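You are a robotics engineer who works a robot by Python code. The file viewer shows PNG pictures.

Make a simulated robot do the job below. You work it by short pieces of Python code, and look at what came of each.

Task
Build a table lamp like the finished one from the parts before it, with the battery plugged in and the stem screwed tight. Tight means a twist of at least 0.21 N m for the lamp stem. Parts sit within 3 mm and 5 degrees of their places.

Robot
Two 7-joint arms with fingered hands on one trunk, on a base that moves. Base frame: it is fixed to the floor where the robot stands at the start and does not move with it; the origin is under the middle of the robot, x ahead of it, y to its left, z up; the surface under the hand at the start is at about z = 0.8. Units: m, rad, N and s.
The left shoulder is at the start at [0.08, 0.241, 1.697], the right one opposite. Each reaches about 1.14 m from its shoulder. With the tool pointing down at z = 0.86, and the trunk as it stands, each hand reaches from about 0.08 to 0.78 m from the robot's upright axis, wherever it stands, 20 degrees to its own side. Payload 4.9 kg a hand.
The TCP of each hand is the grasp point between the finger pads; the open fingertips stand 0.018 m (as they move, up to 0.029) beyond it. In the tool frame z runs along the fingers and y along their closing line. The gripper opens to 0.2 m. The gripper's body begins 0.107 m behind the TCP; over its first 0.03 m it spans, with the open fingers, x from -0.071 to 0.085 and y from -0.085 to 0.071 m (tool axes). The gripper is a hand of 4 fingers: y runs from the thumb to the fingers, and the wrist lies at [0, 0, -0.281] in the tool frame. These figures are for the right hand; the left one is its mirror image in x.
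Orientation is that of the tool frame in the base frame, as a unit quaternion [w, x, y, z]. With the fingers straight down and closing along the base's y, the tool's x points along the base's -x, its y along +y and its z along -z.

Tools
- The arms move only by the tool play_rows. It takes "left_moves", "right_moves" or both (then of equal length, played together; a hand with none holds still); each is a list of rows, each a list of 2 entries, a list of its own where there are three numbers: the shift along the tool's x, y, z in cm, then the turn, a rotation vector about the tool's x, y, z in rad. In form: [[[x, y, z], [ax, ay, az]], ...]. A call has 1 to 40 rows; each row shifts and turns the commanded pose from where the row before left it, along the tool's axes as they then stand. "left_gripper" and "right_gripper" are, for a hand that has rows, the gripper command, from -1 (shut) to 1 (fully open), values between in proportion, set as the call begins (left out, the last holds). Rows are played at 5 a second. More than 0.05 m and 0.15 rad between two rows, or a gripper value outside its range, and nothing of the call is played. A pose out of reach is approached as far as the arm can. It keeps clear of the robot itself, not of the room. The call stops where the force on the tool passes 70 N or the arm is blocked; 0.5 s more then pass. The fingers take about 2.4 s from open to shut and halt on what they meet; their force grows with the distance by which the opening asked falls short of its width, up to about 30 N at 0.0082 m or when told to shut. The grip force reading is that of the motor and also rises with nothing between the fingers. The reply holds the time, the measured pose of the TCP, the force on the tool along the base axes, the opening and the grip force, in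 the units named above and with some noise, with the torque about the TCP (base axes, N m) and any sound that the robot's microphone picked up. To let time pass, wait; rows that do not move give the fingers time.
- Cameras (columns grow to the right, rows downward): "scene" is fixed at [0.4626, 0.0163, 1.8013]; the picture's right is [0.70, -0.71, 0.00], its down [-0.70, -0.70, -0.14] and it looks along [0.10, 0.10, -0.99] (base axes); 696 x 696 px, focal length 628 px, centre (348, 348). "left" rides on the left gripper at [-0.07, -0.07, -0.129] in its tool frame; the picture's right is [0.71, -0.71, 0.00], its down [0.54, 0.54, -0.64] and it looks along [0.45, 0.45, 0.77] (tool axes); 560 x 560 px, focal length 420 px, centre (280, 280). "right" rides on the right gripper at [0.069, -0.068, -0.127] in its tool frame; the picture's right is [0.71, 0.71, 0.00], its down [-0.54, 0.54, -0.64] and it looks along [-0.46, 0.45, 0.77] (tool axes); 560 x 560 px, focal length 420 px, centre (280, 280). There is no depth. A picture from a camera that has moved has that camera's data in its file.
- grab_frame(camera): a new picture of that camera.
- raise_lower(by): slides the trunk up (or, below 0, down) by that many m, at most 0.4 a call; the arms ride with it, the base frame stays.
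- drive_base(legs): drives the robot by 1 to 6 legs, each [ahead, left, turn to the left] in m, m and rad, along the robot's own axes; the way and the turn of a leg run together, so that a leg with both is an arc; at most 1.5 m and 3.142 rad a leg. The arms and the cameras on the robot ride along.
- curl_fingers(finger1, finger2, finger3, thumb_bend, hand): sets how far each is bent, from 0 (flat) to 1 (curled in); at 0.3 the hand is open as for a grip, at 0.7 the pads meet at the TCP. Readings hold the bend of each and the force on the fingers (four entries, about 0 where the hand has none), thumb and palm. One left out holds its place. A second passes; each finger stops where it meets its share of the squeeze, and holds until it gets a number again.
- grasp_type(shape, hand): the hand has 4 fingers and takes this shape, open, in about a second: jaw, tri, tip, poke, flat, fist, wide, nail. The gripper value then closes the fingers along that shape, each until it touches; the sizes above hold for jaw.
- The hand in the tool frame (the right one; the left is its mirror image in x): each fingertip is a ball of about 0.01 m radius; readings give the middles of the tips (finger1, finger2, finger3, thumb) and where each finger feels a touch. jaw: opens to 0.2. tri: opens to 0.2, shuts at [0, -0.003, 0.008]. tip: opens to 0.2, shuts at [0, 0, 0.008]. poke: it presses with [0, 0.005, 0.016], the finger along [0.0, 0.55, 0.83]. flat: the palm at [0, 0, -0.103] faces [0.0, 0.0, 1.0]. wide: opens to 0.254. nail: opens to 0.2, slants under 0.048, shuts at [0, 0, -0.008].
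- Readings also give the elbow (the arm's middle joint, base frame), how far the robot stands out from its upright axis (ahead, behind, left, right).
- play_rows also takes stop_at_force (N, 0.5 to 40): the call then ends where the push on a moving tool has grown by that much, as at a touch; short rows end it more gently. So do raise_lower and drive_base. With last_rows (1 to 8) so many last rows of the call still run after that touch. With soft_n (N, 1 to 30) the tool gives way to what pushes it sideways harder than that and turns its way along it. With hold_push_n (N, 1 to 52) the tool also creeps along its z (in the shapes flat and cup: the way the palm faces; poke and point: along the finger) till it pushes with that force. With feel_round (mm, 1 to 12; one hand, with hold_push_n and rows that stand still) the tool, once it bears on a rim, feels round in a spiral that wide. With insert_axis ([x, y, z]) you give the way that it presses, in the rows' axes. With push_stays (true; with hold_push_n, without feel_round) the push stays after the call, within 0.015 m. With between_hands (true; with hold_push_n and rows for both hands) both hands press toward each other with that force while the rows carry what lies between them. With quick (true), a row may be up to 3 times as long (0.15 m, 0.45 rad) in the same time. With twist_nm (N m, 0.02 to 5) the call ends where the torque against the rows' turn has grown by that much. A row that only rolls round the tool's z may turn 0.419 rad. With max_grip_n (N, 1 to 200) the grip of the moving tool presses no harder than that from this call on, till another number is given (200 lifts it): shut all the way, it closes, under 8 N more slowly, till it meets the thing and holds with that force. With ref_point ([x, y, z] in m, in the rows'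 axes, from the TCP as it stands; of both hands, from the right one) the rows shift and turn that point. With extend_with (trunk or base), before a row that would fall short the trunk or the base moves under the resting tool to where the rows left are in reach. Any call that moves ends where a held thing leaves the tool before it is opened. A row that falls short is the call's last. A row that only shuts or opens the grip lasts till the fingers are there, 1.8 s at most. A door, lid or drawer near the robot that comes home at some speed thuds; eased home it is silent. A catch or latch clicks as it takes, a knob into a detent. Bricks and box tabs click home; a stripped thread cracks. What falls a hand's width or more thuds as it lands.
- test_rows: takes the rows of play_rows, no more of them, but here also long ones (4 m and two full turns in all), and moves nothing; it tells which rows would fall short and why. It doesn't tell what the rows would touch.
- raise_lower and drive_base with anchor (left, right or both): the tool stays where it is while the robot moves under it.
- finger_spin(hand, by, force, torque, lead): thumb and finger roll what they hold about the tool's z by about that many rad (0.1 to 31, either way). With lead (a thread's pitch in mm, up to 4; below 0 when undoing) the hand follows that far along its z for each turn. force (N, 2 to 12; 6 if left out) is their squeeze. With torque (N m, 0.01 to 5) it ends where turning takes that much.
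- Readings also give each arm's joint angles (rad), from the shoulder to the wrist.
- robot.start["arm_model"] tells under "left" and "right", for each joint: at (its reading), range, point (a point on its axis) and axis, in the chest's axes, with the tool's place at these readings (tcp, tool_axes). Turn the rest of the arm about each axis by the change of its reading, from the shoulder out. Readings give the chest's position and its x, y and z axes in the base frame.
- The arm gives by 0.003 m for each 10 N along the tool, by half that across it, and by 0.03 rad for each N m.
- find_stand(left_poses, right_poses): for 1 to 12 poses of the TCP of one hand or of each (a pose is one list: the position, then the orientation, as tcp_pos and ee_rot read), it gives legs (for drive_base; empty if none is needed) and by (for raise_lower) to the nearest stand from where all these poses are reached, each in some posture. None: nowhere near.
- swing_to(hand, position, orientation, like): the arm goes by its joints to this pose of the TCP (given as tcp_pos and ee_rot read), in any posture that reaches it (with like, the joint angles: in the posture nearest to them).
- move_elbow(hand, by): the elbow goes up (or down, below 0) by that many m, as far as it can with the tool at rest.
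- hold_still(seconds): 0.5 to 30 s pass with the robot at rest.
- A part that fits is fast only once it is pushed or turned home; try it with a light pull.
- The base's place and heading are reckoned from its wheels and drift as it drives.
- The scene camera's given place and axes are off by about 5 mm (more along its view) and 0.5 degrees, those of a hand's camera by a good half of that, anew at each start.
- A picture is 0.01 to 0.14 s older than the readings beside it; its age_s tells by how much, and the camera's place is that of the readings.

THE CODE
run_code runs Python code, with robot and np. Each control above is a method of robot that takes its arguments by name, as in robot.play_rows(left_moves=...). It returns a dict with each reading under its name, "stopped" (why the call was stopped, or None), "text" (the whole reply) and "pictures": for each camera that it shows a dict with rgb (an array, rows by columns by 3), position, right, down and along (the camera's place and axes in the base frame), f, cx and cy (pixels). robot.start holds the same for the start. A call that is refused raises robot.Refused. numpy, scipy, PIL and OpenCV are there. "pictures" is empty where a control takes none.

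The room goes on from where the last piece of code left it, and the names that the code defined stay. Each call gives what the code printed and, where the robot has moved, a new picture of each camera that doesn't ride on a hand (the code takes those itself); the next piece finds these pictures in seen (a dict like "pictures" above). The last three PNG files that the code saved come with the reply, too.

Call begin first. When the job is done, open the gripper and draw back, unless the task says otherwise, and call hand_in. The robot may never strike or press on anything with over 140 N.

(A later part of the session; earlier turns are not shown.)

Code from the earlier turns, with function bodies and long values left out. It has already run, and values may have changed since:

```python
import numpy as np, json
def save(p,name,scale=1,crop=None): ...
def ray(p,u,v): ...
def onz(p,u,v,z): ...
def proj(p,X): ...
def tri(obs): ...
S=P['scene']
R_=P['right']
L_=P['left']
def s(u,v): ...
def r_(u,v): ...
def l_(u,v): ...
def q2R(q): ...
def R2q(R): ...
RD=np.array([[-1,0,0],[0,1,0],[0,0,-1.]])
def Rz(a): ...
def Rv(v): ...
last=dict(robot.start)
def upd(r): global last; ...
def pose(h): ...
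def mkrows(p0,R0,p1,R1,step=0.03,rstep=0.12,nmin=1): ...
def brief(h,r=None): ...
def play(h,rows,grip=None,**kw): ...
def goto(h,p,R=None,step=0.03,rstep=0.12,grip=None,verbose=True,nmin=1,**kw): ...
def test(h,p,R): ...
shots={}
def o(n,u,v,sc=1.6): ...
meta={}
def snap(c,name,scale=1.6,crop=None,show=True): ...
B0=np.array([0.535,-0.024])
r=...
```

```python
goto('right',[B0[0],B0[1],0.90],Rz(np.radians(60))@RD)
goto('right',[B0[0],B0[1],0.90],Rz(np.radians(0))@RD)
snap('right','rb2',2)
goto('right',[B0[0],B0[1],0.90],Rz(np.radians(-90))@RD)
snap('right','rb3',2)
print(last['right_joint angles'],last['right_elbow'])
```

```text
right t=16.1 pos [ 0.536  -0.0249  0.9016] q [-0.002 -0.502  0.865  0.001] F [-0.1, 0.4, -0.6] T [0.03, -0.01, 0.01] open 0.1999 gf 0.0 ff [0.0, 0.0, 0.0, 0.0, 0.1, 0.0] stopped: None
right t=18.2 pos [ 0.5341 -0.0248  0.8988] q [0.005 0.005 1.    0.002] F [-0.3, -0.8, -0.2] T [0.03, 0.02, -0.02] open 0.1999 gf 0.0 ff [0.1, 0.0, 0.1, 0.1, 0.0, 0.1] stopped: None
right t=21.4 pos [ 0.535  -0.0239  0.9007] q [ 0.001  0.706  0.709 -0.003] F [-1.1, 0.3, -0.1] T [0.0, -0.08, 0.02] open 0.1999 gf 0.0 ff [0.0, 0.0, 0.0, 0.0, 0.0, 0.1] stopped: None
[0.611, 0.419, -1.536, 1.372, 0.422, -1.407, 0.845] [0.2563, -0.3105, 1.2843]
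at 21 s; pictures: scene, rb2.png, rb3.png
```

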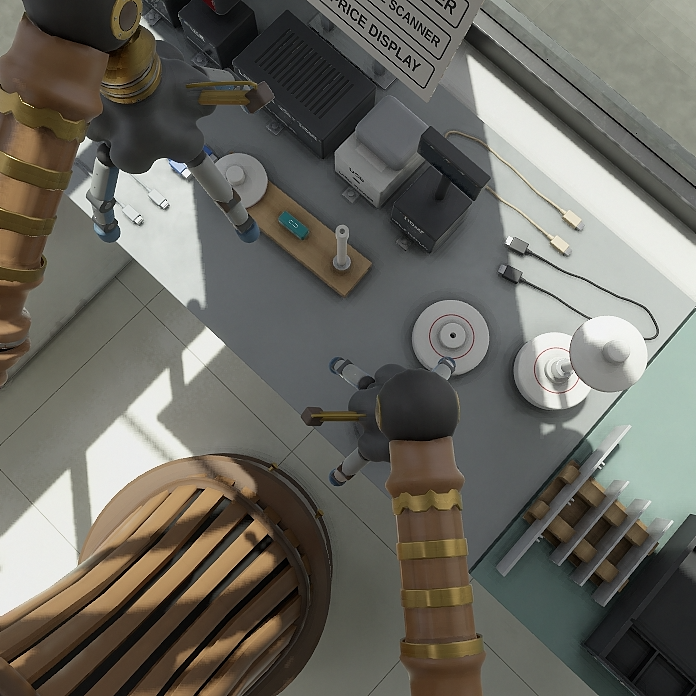

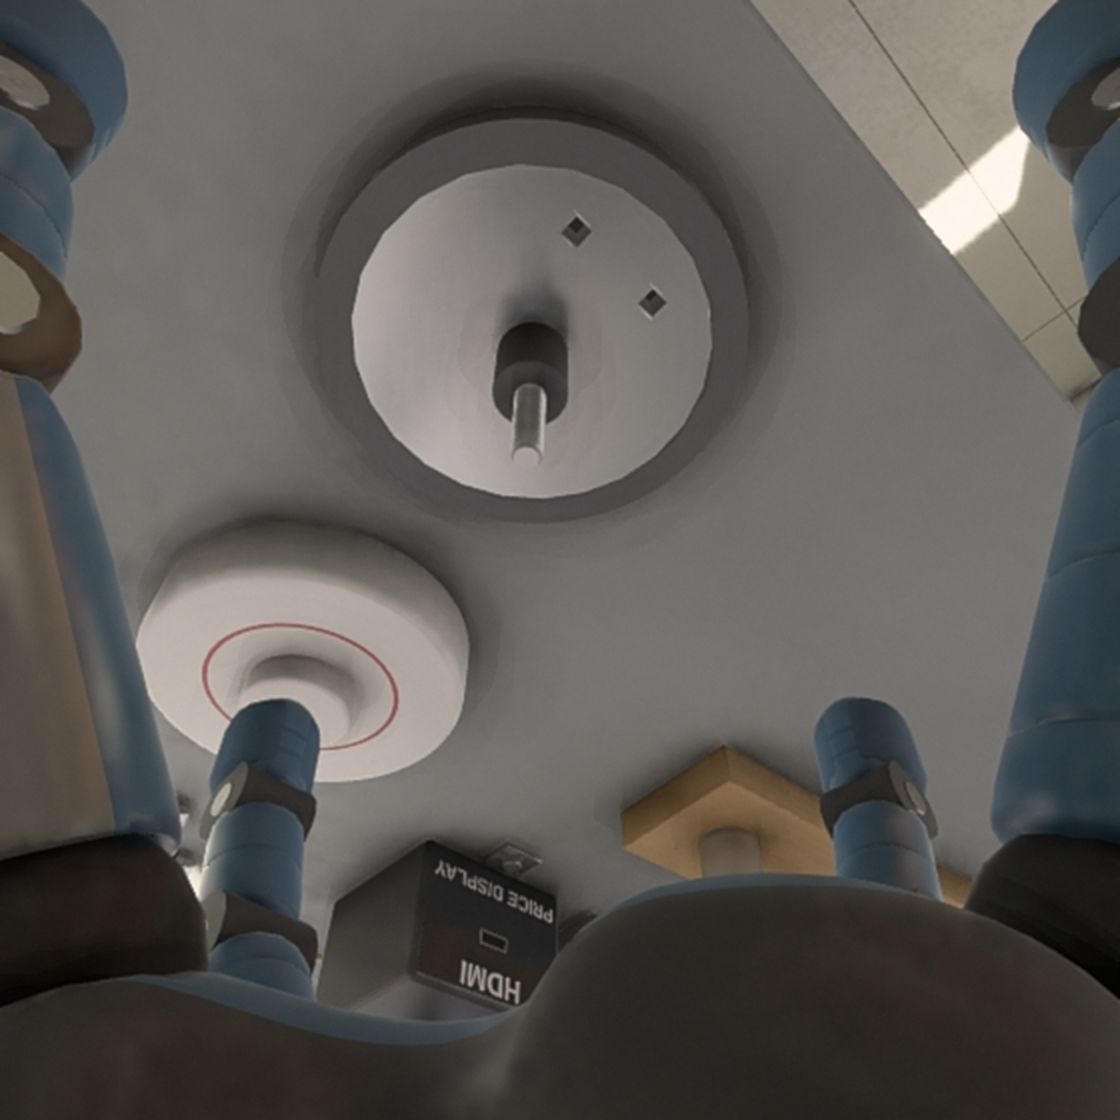

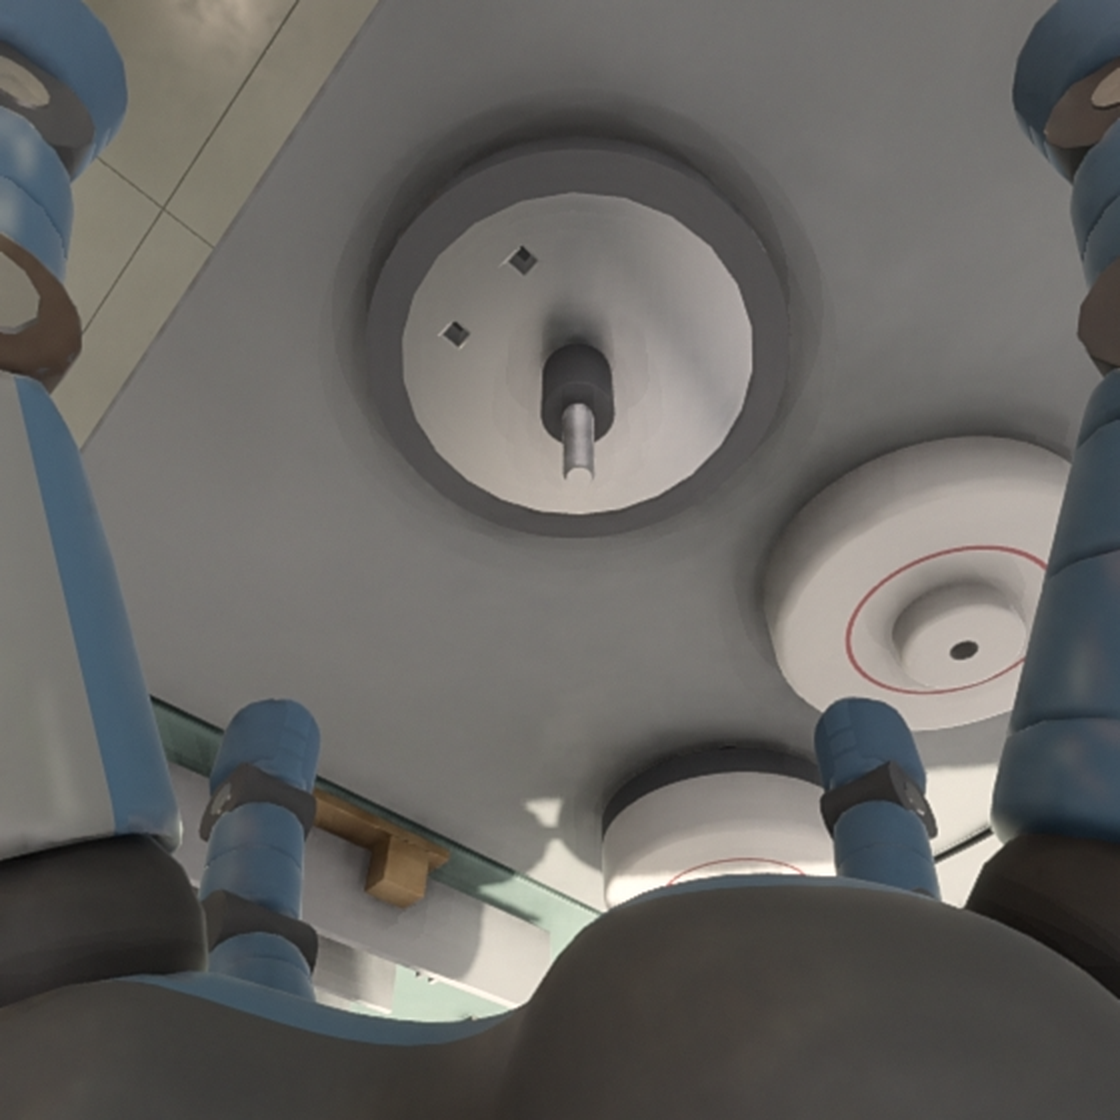

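```python
from scipy.optimize import least_squares
for n in ['r0','r1','r2','r3']: meta[n]='right'
meta['l0']='left'; meta['s0']='scene'
cal={'right':np.zeros(6),'left':np.zeros(6),'scene':np.zeros(6)}
def corr(p,c):
    C=np.stack([p['right'],p['down'],p['along']],1)
    u,_,vt=np.linalg.svd(C);C=u@vt
    q=dict(p); q['position']=np.array(p['position'])+C@c[:3]
    C2=C@Rv(c[3:]); q['right'],q['down'],q['along']=C2[:,0],C2[:,1],C2[:,2]
    return q
def cam(n): return corr(shots[n],cal[meta[n]])
def o(n,u,v,sc=1.6): return (cam(n),u/sc,v/sc)
OBS={
'A':[('r1',510.5,71.5,1.6),('r2',442,206,1.6),('r3',558.5,374.5,2),('rb0',674.5,351.5,2),('rb1',579.5,435,2),('rb2',576.5,230,2),('rb3',454.5,333.5,2),('s0',190+592/3,120+967/3,1)],
'B':[('r0',803,23,1.6),('r1',541.5,105.5,1.6),('r2',484,245,1.6),('r3',625.5,433,2),('rb0',604,414.5,2),('rb1',498.5,390.5,2),('rb2',652,301.5,2),('rb3',521.5,260,2),('s0',190+552/3,120+929/3,1)],
'stud':[('r2',414,324,1.6),('r3',511,583,2),('rb0',555,404,2),('rb1',611,421,2),('rb2',526.5,456,2),('rb3',579,477,2)],
'cover':[('r0',571,271,1.6),('r1',361.5,328.5,1.6),('r2',274.5,492,1.6),('rb3',964,649.5,2),('s0',190+789/3,120+646/3,1)],
'bc':[('r0',765,329,1.6),('r1',573,377,1.6),('r2',539,524,1.6),('r3',695,800,2),('rb2',725,744,2)],
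}
def bundle(OBS,cams):
    names=list(OBS)
    X0=[tri([o(*x) for x in OBS[k]])[0] for k in names]
    def f(x):
        c=dict(cal)
        for i,k in enumerate(cams): c[k]=x[6*i:6*i+6]
        Xs=x[6*len(cams):].reshape(-1,3);res=[]
        for k,X in zip(names,Xs):
            for n,u,v,sc in OBS[k]:
                res+=list((proj(corr(shots[n],c[meta[n]]),X)-np.array([u,v])/sc)/0.5)
        for k in cams:
            m=2 if k=='scene' else 1
            res+=list(c[k][:3]/0.003/m)+list(c[k][3:]/0.005/m)
        return np.array(res)
    sol=least_squares(f,np.concatenate([cal[k] for k in cams]+X0),x_scale=0.001)
    for i,k in enumerate(cams): cal[k]=sol.x[6*i:6*i+6]; print(k,cal[k])
    out={}
    for k in names:
        X,e=tri([o(*x) for x in OBS[k]]); out[k]=X; print(k,X,e)
    return out
PT=bundle(OBS,['right','scene'])
print(np.linalg.norm(PT['A']-PT['B']))
```

```text
right [ 0.0001 -0.0041 -0.0036  0.0052 -0.0101  0.0118]
scene [ 0.005   0.0013  0.0054 -0.0022  0.0121  0.0061]
A [ 0.5105 -0.0447  0.8072] [[0.5, 0.3], [-1.0, 0.3], [-0.2, -0.9], [0.4, -0.8], [0.1, 0.5], [1.0, 1.0], [-0.6, -0.4], [-0.1, -0.2]]
B [ 0.5101 -0.0166  0.807 ] [[0.7, -0.8], [0.3, 0.6], [-1.1, 0.3], [-0.1, -1.0], [0.4, -0.6], [0.3, -0.4], [1.2, 1.2], [-0.4, -0.4], [0.1, -0.1]]
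stud [ 0.5433 -0.0297  0.8592] [[-0.6, 0.5], [-0.5, -0.9], [-0.6, -0.6], [0.1, 0.8], [1.2, 1.3], [-0.9, -1.0]]
cover [ 0.7004 -0.0028  0.828 ] [[-0.2, 0.2], [0.5, 0.2], [-0.7, -0.0], [0.1, -0.3], [-0.0, 0.2]]
bc [0.6305 0.1658 0.7904] [[-0.2, 0.2], [-0.1, -0.4], [-0.9, 0.2], [0.2, -1.0], [1.3, 1.3]]
0.02808233806961385
at 21 s; pictures: none, as the robot has not moved
```

```python
Rt=Rv([0,-np.radians(35),0])@Rz(np.radians(-45))@RD
goto('right',[0.535,-0.06,1.0],Rz(np.radians(-45))@RD)
print(test('right',[0.56,-0.15,0.98],Rt))
goto('right',[0.56,-0.15,0.98],Rt)
snap('right','rl0',2)
```

```text
right t=23.3 pos [ 0.5371 -0.0617  0.999 ] q [-0.001  0.381  0.925  0.004] F [0.2, 0.6, -0.8] T [-0.04, 0.01, -0.01] open 0.1999 gf 0.1 ff [0.0, 0.1, 0.0, 0.1, 0.0, 0.0] stopped: None
every row is in reach
right fingertips at the last pose, as now bent (base frame): [[0.499, -0.072, 0.93], [0.626, -0.072, 1.019], [0.625, -0.226, 1.019], [0.498, -0.227, 0.93]]
right t=25.7 pos [ 0.5576 -0.1497  0.9817] q [0.279 0.365 0.881 0.115] F [0.3, -0.6, 0.3] T [0.0, 0.01, 0.01] open 0.1999 gf 0.0 ff [0.0, 0.1, 0.1, 0.0, 0.1, 0.0] stopped: None
at 26 s; pictures: scene, rl0.png
```

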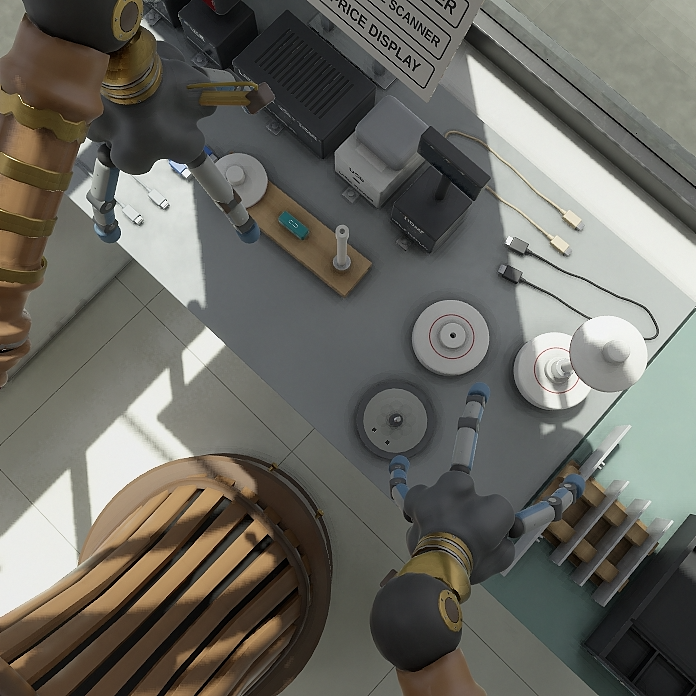

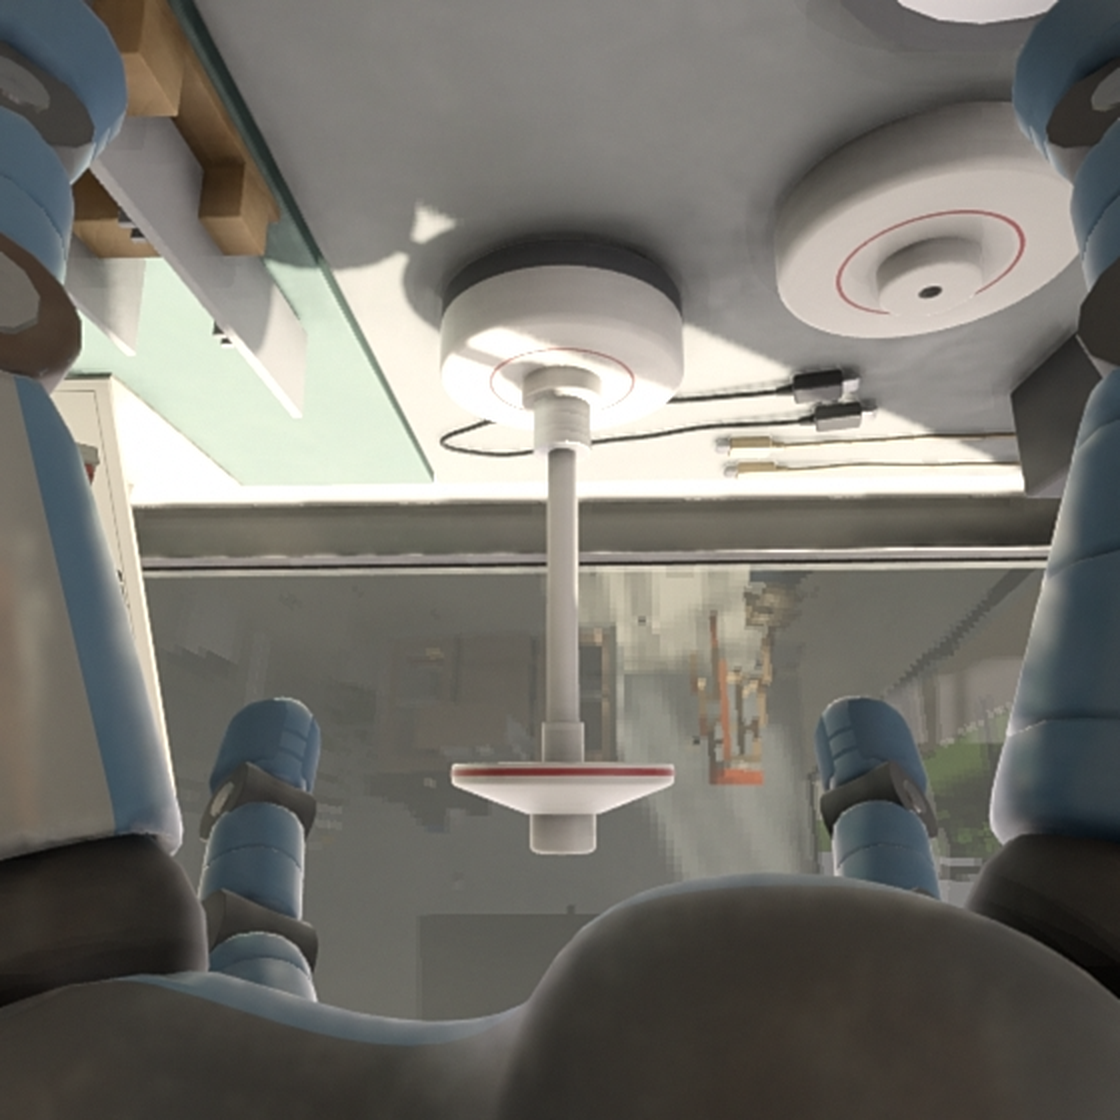

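```python
shots['s1']=seen['scene']; meta['s1']='scene'
X,e=tri([o('r0',270,381),o('rl0',563,853,2),o('s1',617.5,352.5,1)]);print(X,e)
LA=X[:2]
def zon(n,u,v,sc,axis,off=0):
    # height where the pixel ray passes the vertical plane through axis (moved toward the camera by off)
    oo,d=ray(*o(n,u,v,sc)); h=axis-oo[:2]; D=np.linalg.norm(h); h/=D
    t=(D-off)/(d[:2]@h); Y=oo+t*d
    return Y[2], (Y[:2]-axis)@np.array([-h[1],h[0]])
for nm,u,v in [('knob top',531,853),('knob top',596,853),('knob bot',531,815),('shade bot L',451,766),('shade bot R',675,766),('sleeve bot',542,724),('sleeve',584,724),('rod',547,600),('rod',579,600),('collar top',535,448),('collar top',591,448),('collar bot',535,398),('boss',523,390),('boss',600,390),('cover top',441,370),('cover top',684,370)]:
    print(nm,np.array(zon('rl0',u,v,2,LA)))
print(zon('rl0',563,238,2,LA,0.06),zon('rl0',563,266,2,LA,0.06))
goto('right',[0.62,-0.15,0.92],Rt)
snap('right','rl1',2)
```

```text
[ 0.769  -0.1549  1.0505] [[-2.1, 1.1], [0.7, -0.2], [-0.8, 0.7]]
knob top [ 1.0506 -0.0139]
knob top [1.0508 0.0131]
knob bot [ 1.0355 -0.0139]
shade bot L [ 1.0152 -0.0481]
shade bot R [1.016  0.0474]
sleeve bot [ 0.9979 -0.0092]
sleeve [0.9981 0.009 ]
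rod [ 0.9431 -0.0068]
rod [0.9432 0.0076]
collar top [ 0.8696 -0.0121]
collar top [0.8698 0.0143]
collar bot [ 0.8437 -0.0121]
boss [ 0.8394 -0.0179]
boss [0.8398 0.0192]
cover top [ 0.8284 -0.0577]
cover top [0.8296 0.0601]
(np.float64(0.7988762111130854), np.float64(0.001799975001493097)) (np.float64(0.8125394201259841), np.float64(0.0016726886346130085))
right t=26.8 pos [ 0.6188 -0.1501  0.9191] q [0.277 0.366 0.881 0.113] F [-0.7, 0.6, 1.4] T [-0.01, -0.02, 0.01] open 0.1999 gf 0.0 ff [0.0, 0.1, 0.0, 0.1, 0.1, 0.1] stopped: None
at 27 s; pictures: scene, rl1.png
```

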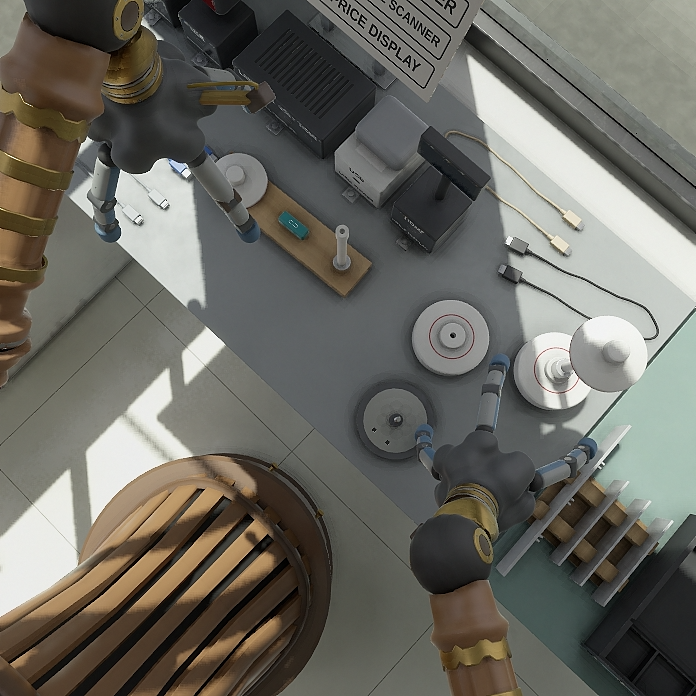

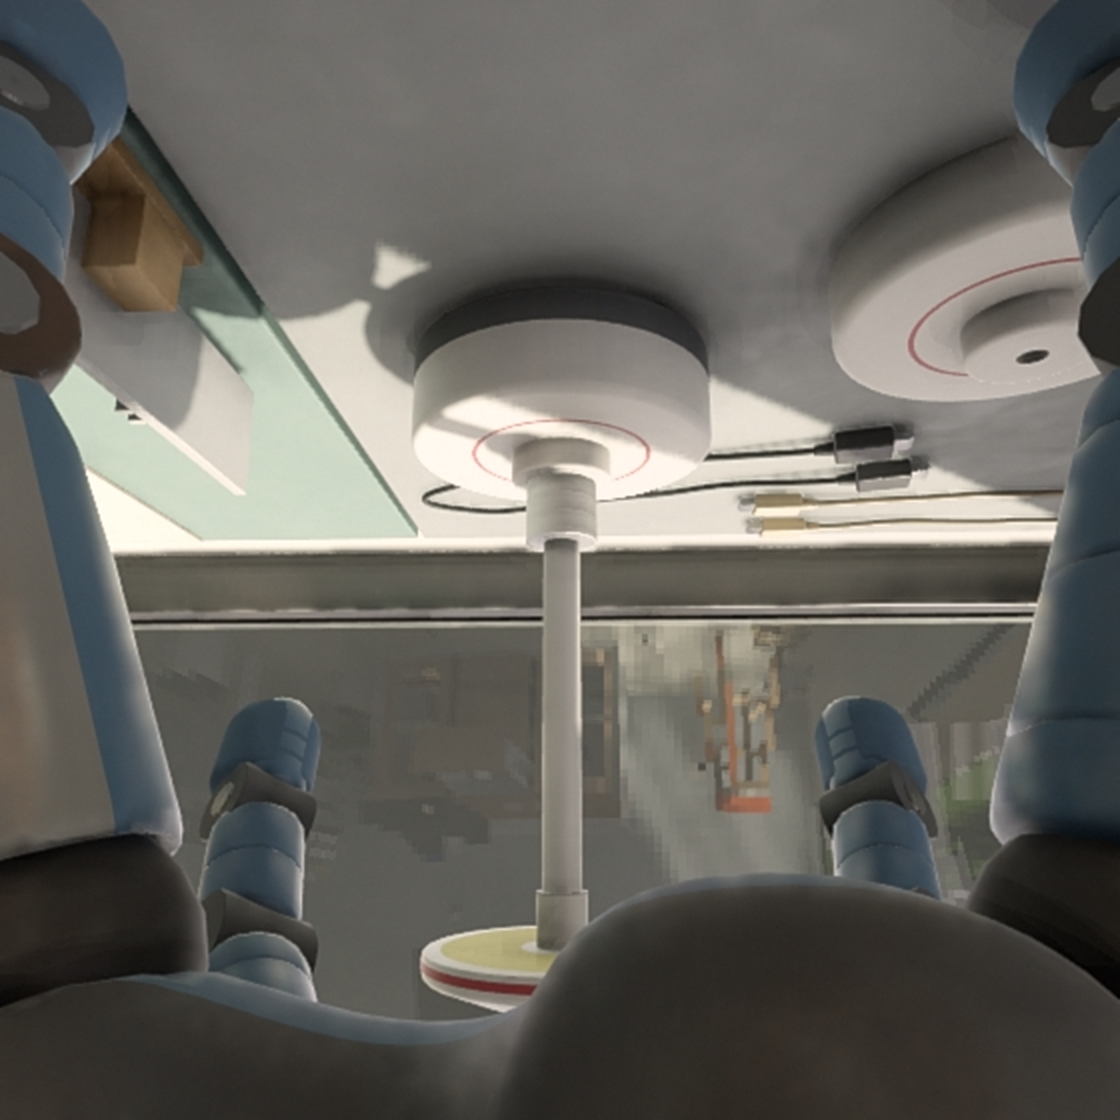

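```python
goto('right',[0.53,-0.15,1.02],Rt)
goto('right',[0.45,-0.25,1.10],RD)
RL=Rz(np.radians(-135))@RD
print(test('left',[0.52,0.32,1.08],RL))
goto('left',[0.52,0.32,1.08],RL)
snap('left','l1',2)
print(last['text'])
```

```text
right t=28.3 pos [ 0.532  -0.1492  1.0199] q [0.278 0.366 0.881 0.114] F [0.1, 0.8, 0.7] T [0.0, -0.01, -0.03] open 0.1999 gf 0.0 ff [0.0, 0.0, 0.0, 0.0, 0.0, 0.0] stopped: None
right t=30.6 pos [ 0.4494 -0.2526  1.1014] q [ 0.002 -0.002  1.     0.003] F [-0.4, 0.3, -0.1] T [0.03, 0.0, 0.01] open 0.1999 gf 0.1 ff [0.1, 0.0, 0.0, 0.0, 0.0, 0.1] stopped: None
every row is in reach
left fingertips at the last pose, as now bent (base frame): [[0.441, 0.243, 1.072], [0.596, 0.243, 1.072], [0.596, 0.399, 1.072], [0.441, 0.398, 1.072]]
left t=35.8 pos [0.518  0.3204 1.0807] q [-0.001  0.923  0.384  0.001] F [0.1, 0.8, -0.4] T [0.01, 0.03, -0.02] open 0.2 gf 0.0 ff [0.1, 0.0, 0.0, 0.0, 0.0, 0.1] stopped: None
time_s: 35.8
left_tcp_pos: [0.518, 0.3204, 1.0807]
left_ee_rot: [-0.001, 0.923, 0.384, 0.001]
left_contact_force: [0.1, 0.8, -0.4]
left_ft_torque: [0.01, 0.03, -0.02]
left_opening: 0.2
left_gripper_force: 0.0
left_shape: jaw
left_bend: [0.3, 0.3, 0.3, 0.3]
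left_finger forces: [0.1, 0.0, 0.0, 0.0, 0.0, 0.1]
left_fingertips: [[-0.1104, -0.0003, 0.0078], [0.0005, 0.1099, 0.0086], [0.1105, 0.0, 0.0085], [0.0004, -0.1103, 0.0078]]
left_joint angles: [0.178, 0.002, 0.005, 1.944, -0.002, -1.941, -0.965]
left_elbow: [0.1185, 0.2492, 1.2523]
right_tcp_pos: [0.4485, -0.2518, 1.1002]
right_ee_rot: [0.001, 0.0, 1.0, 0.003]
right_contact_force: [0.2, -0.9, 0.2]
right_ft_torque: [-0.02, -0.02, -0.01]
right_opening: 0.1999
right_gripper_force: 0.0
right_shape: jaw
right_bend: [0.3, 0.3, 0.3, 0.3]
right_finger forces: [0.0, 0.0, 0.0, 0.0, 0.0, 0.0]
right_fingertips: [[0.1089, -0.0007, 0.0081], [0.0002, 0.1085, 0.0083], [-0.1088, -0.0005, 0.0077], [-0.0002, -0.11, 0.0081]]
right_joint angles: [1.052, 1.353, -2.278, 2.155, 0.948, -1.145, -0.251]
right_elbow: [0.3236, -0.5986, 1.5738]
left joints allow a turn about the tool's z of: [1.92, -3.84]
trunk travel left (down, up): [-0.714, 0.126]
robot x, y, heading: [-0.0019, -0.0005, -0.003]
stands out: [0.611, 0.3, 0.414, 0.683]
chest position: [0.004, -0.001, 1.6975]
chest axes: [[1.0, 0.0, -0.0031], [0.0, 1.0, 0.0009], [0.0031, -0.0009, 1.0]]
at 36 s; pictures: scene, l1.png
```

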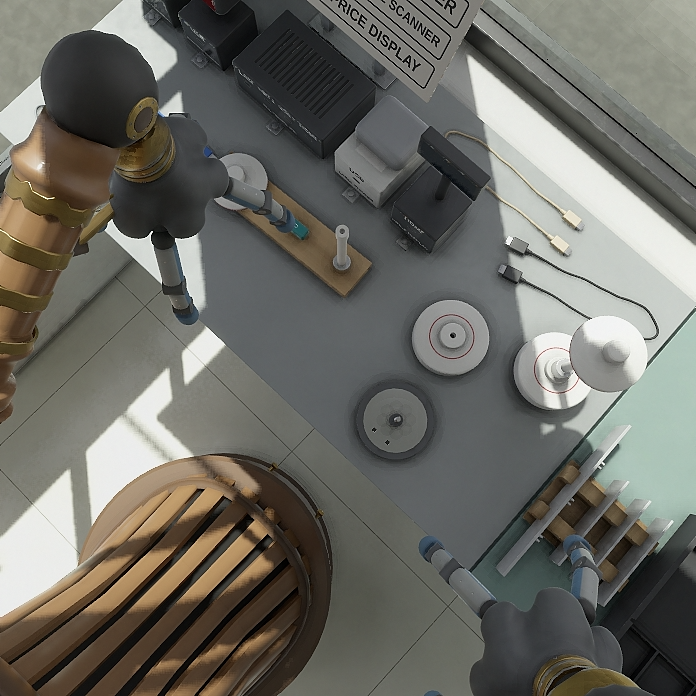

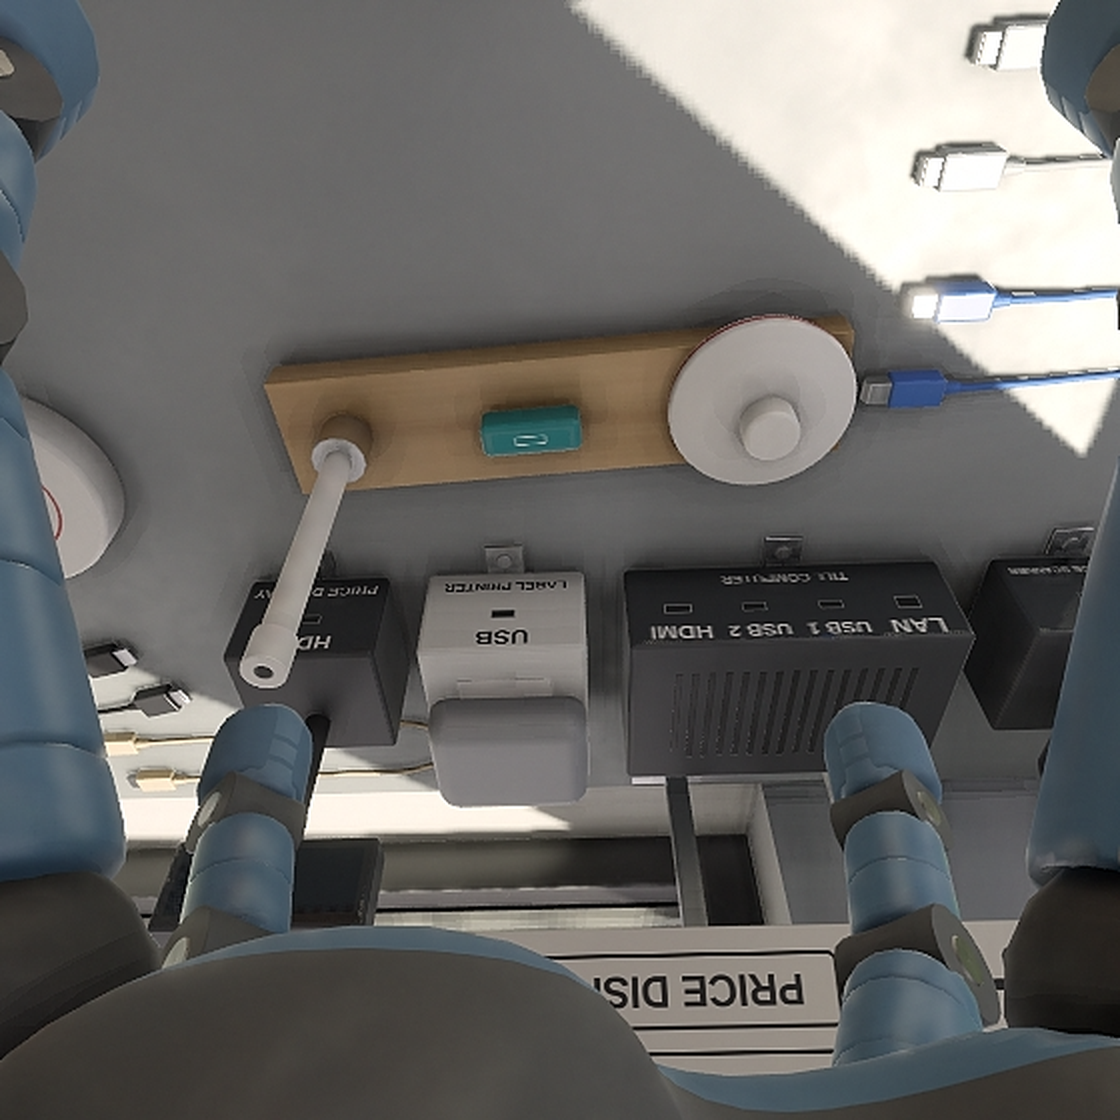

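```python
goto('left',[0.56,0.32,0.93],RL)
snap('left','l2',2)
RLt=Rv([0,-np.radians(35),0])@RL
goto('left',[0.53,0.32,0.93],RL)
goto('left',[0.53,0.32,0.88],RLt)
snap('left','l3',2)
```

```text
left t=37.6 pos [0.5597 0.3207 0.9304] q [-0.001  0.923  0.384  0.001] F [-0.2, -0.1, 0.2] T [0.05, 0.02, 0.03] open 0.2 gf 0.0 ff [0.0, 0.1, 0.1, 0.0, 0.0, 0.0] stopped: None
left t=38.4 pos [0.5303 0.3206 0.9303] q [0.002 0.925 0.379 0.001] F [-0.1, 0.5, -0.1] T [-0.05, -0.01, 0.02] open 0.2 gf 0.1 ff [0.0, 0.0, 0.1, 0.1, 0.1, 0.0] stopped: None
left t=40.1 pos [0.5293 0.3191 0.8795] q [0.113 0.881 0.367 0.276] F [-0.4, -0.5, 0.2] T [0.01, -0.05, -0.02] open 0.2 gf 0.0 ff [0.0, 0.0, 0.0, 0.0, 0.1, 0.0] stopped: None
at 40 s; pictures: scene, l2.png, l3.png
```

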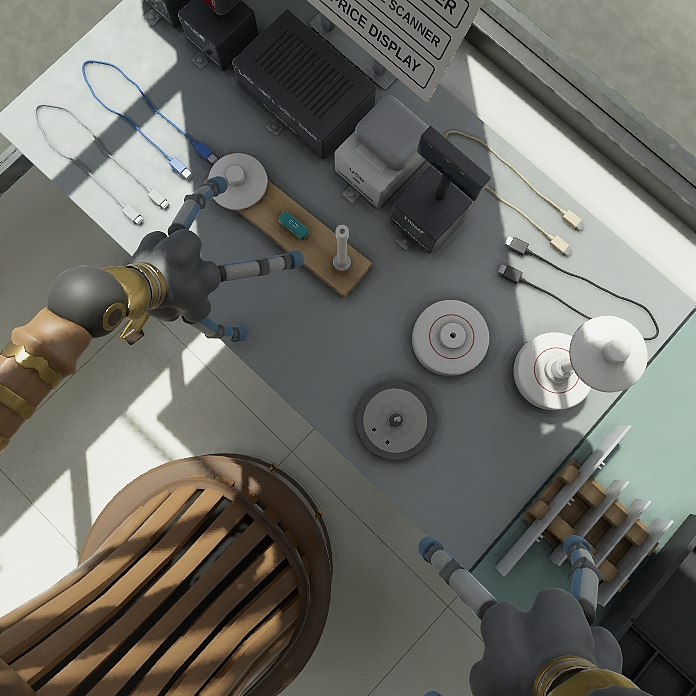

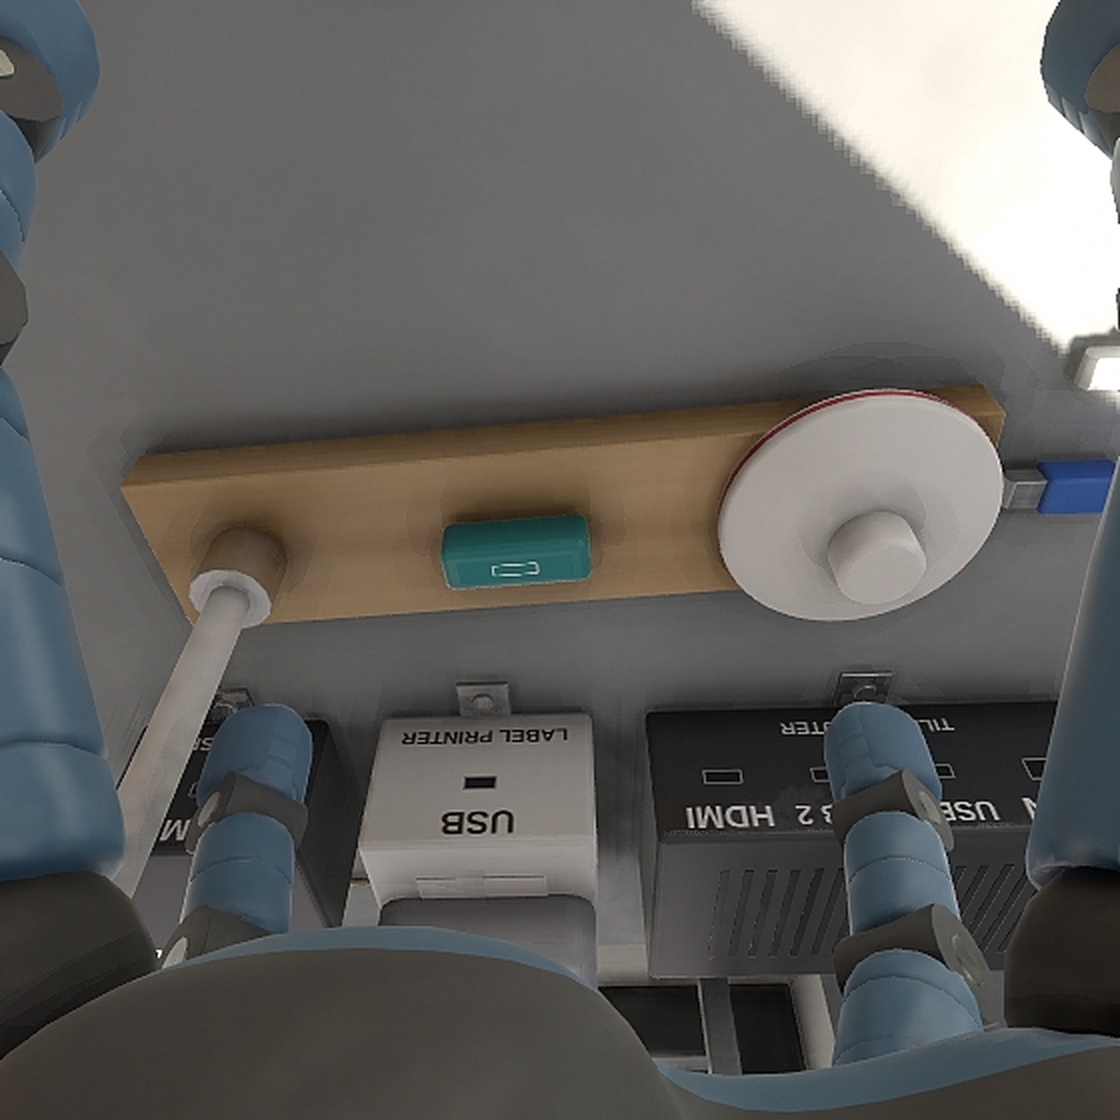

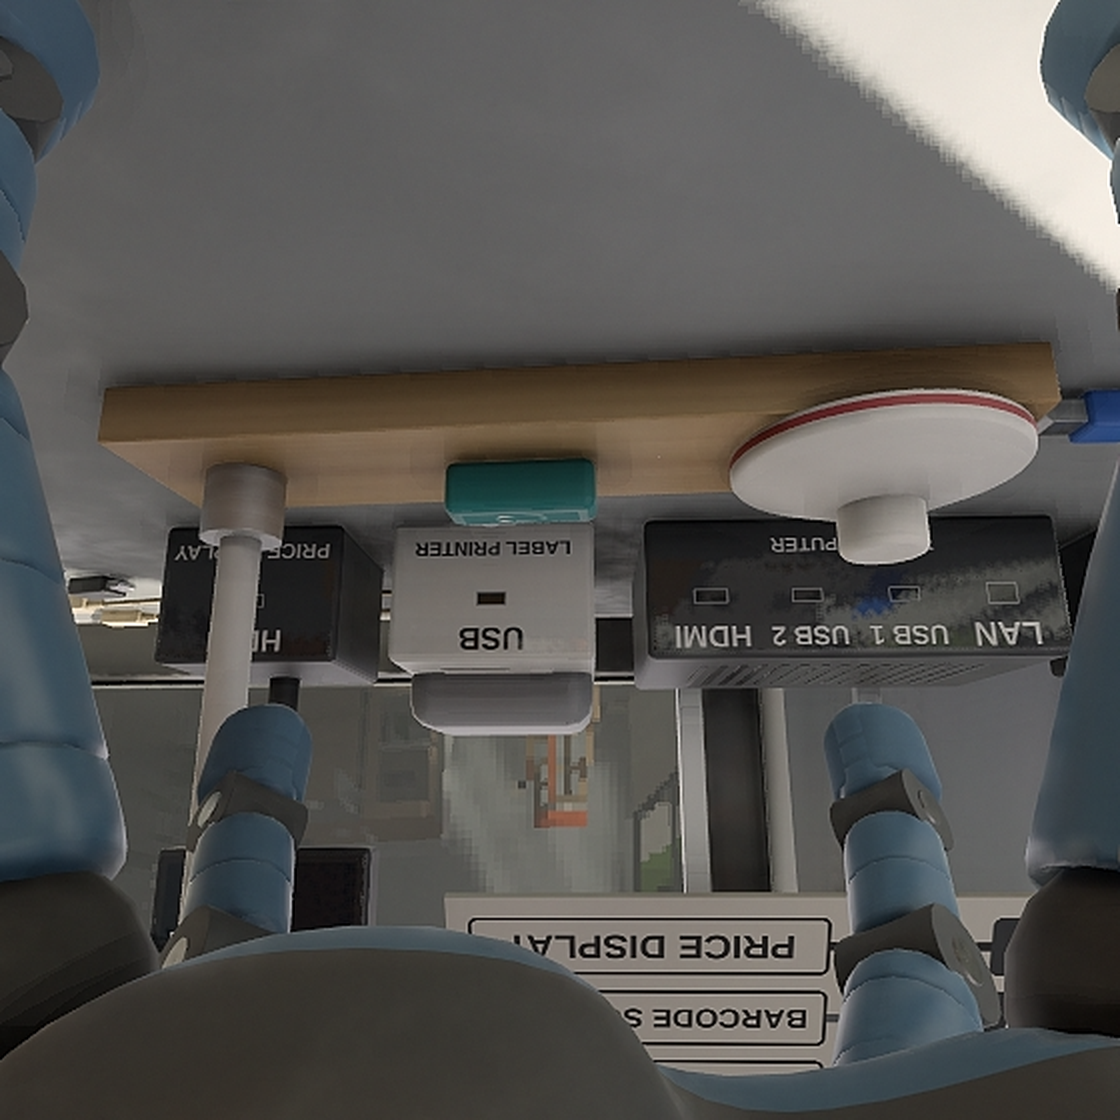

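```python
goto('left',[0.52,0.32,0.95],RL)
goto('left',[0.50,0.10,0.95],RL)
goto('left',[0.52,-0.02,0.91],RL)
snap('left','lb0',2)
goto('left',[0.52,-0.02,0.91],Rz(np.radians(-45))@RD)
snap('left','lb1',2)
goto('left',[0.52,-0.02,0.91],Rz(np.radians(45))@RD)
snap('left','lb2',2)
print(last['left_joint angles'],last['left_elbow'])
```

```text
left t=41.7 pos [0.5212 0.32   0.9482] q [0.002 0.923 0.385 0.001] F [-0.3, 0.0, -0.1] T [0.01, 0.0, 0.0] open 0.2 gf 0.1 ff [0.0, 0.1, 0.1, 0.0, 0.0, 0.0] stopped: None
left t=43.8 pos [0.4981 0.1    0.9487] q [-0.001  0.925  0.381  0.   ] F [-0.4, -0.6, -0.1] T [0.01, 0.01, 0.01] open 0.2 gf 0.1 ff [0.0, 0.0, 0.0, 0.0, 0.0, 0.1] stopped: None
left t=45.3 pos [ 0.5194 -0.021   0.9132] q [-0.001  0.925  0.381  0.   ] F [-0.7, -0.2, -0.2] T [0.03, -0.04, -0.02] open 0.2 gf 0.0 ff [0.1, 0.0, 0.1, 0.0, 0.1, 0.1] stopped: None
left t=48.5 pos [ 0.5202 -0.0186  0.9105] q [ 0.     0.381  0.924 -0.002] F [-0.7, 0.2, 0.1] T [0.01, -0.01, 0.02] open 0.2 gf 0.1 ff [0.0, 0.0, 0.0, 0.1, 0.0, 0.0] stopped: None
left t=51.8 pos [ 0.5202 -0.0206  0.9088] q [ 0.003 -0.385  0.923 -0.001] F [0.2, -0.4, -0.2] T [0.01, 0.04, 0.03] open 0.2 gf 0.1 ff [0.0, 0.0, 0.0, 0.0, 0.0, 0.0] stopped: None
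[-0.428, 0.126, -0.126, 1.384, 0.012, -1.503, 2.909] [0.1654, 0.1977, 1.2571]
at 52 s; pictures: scene, lb0.png, lb1.png, lb2.png
```

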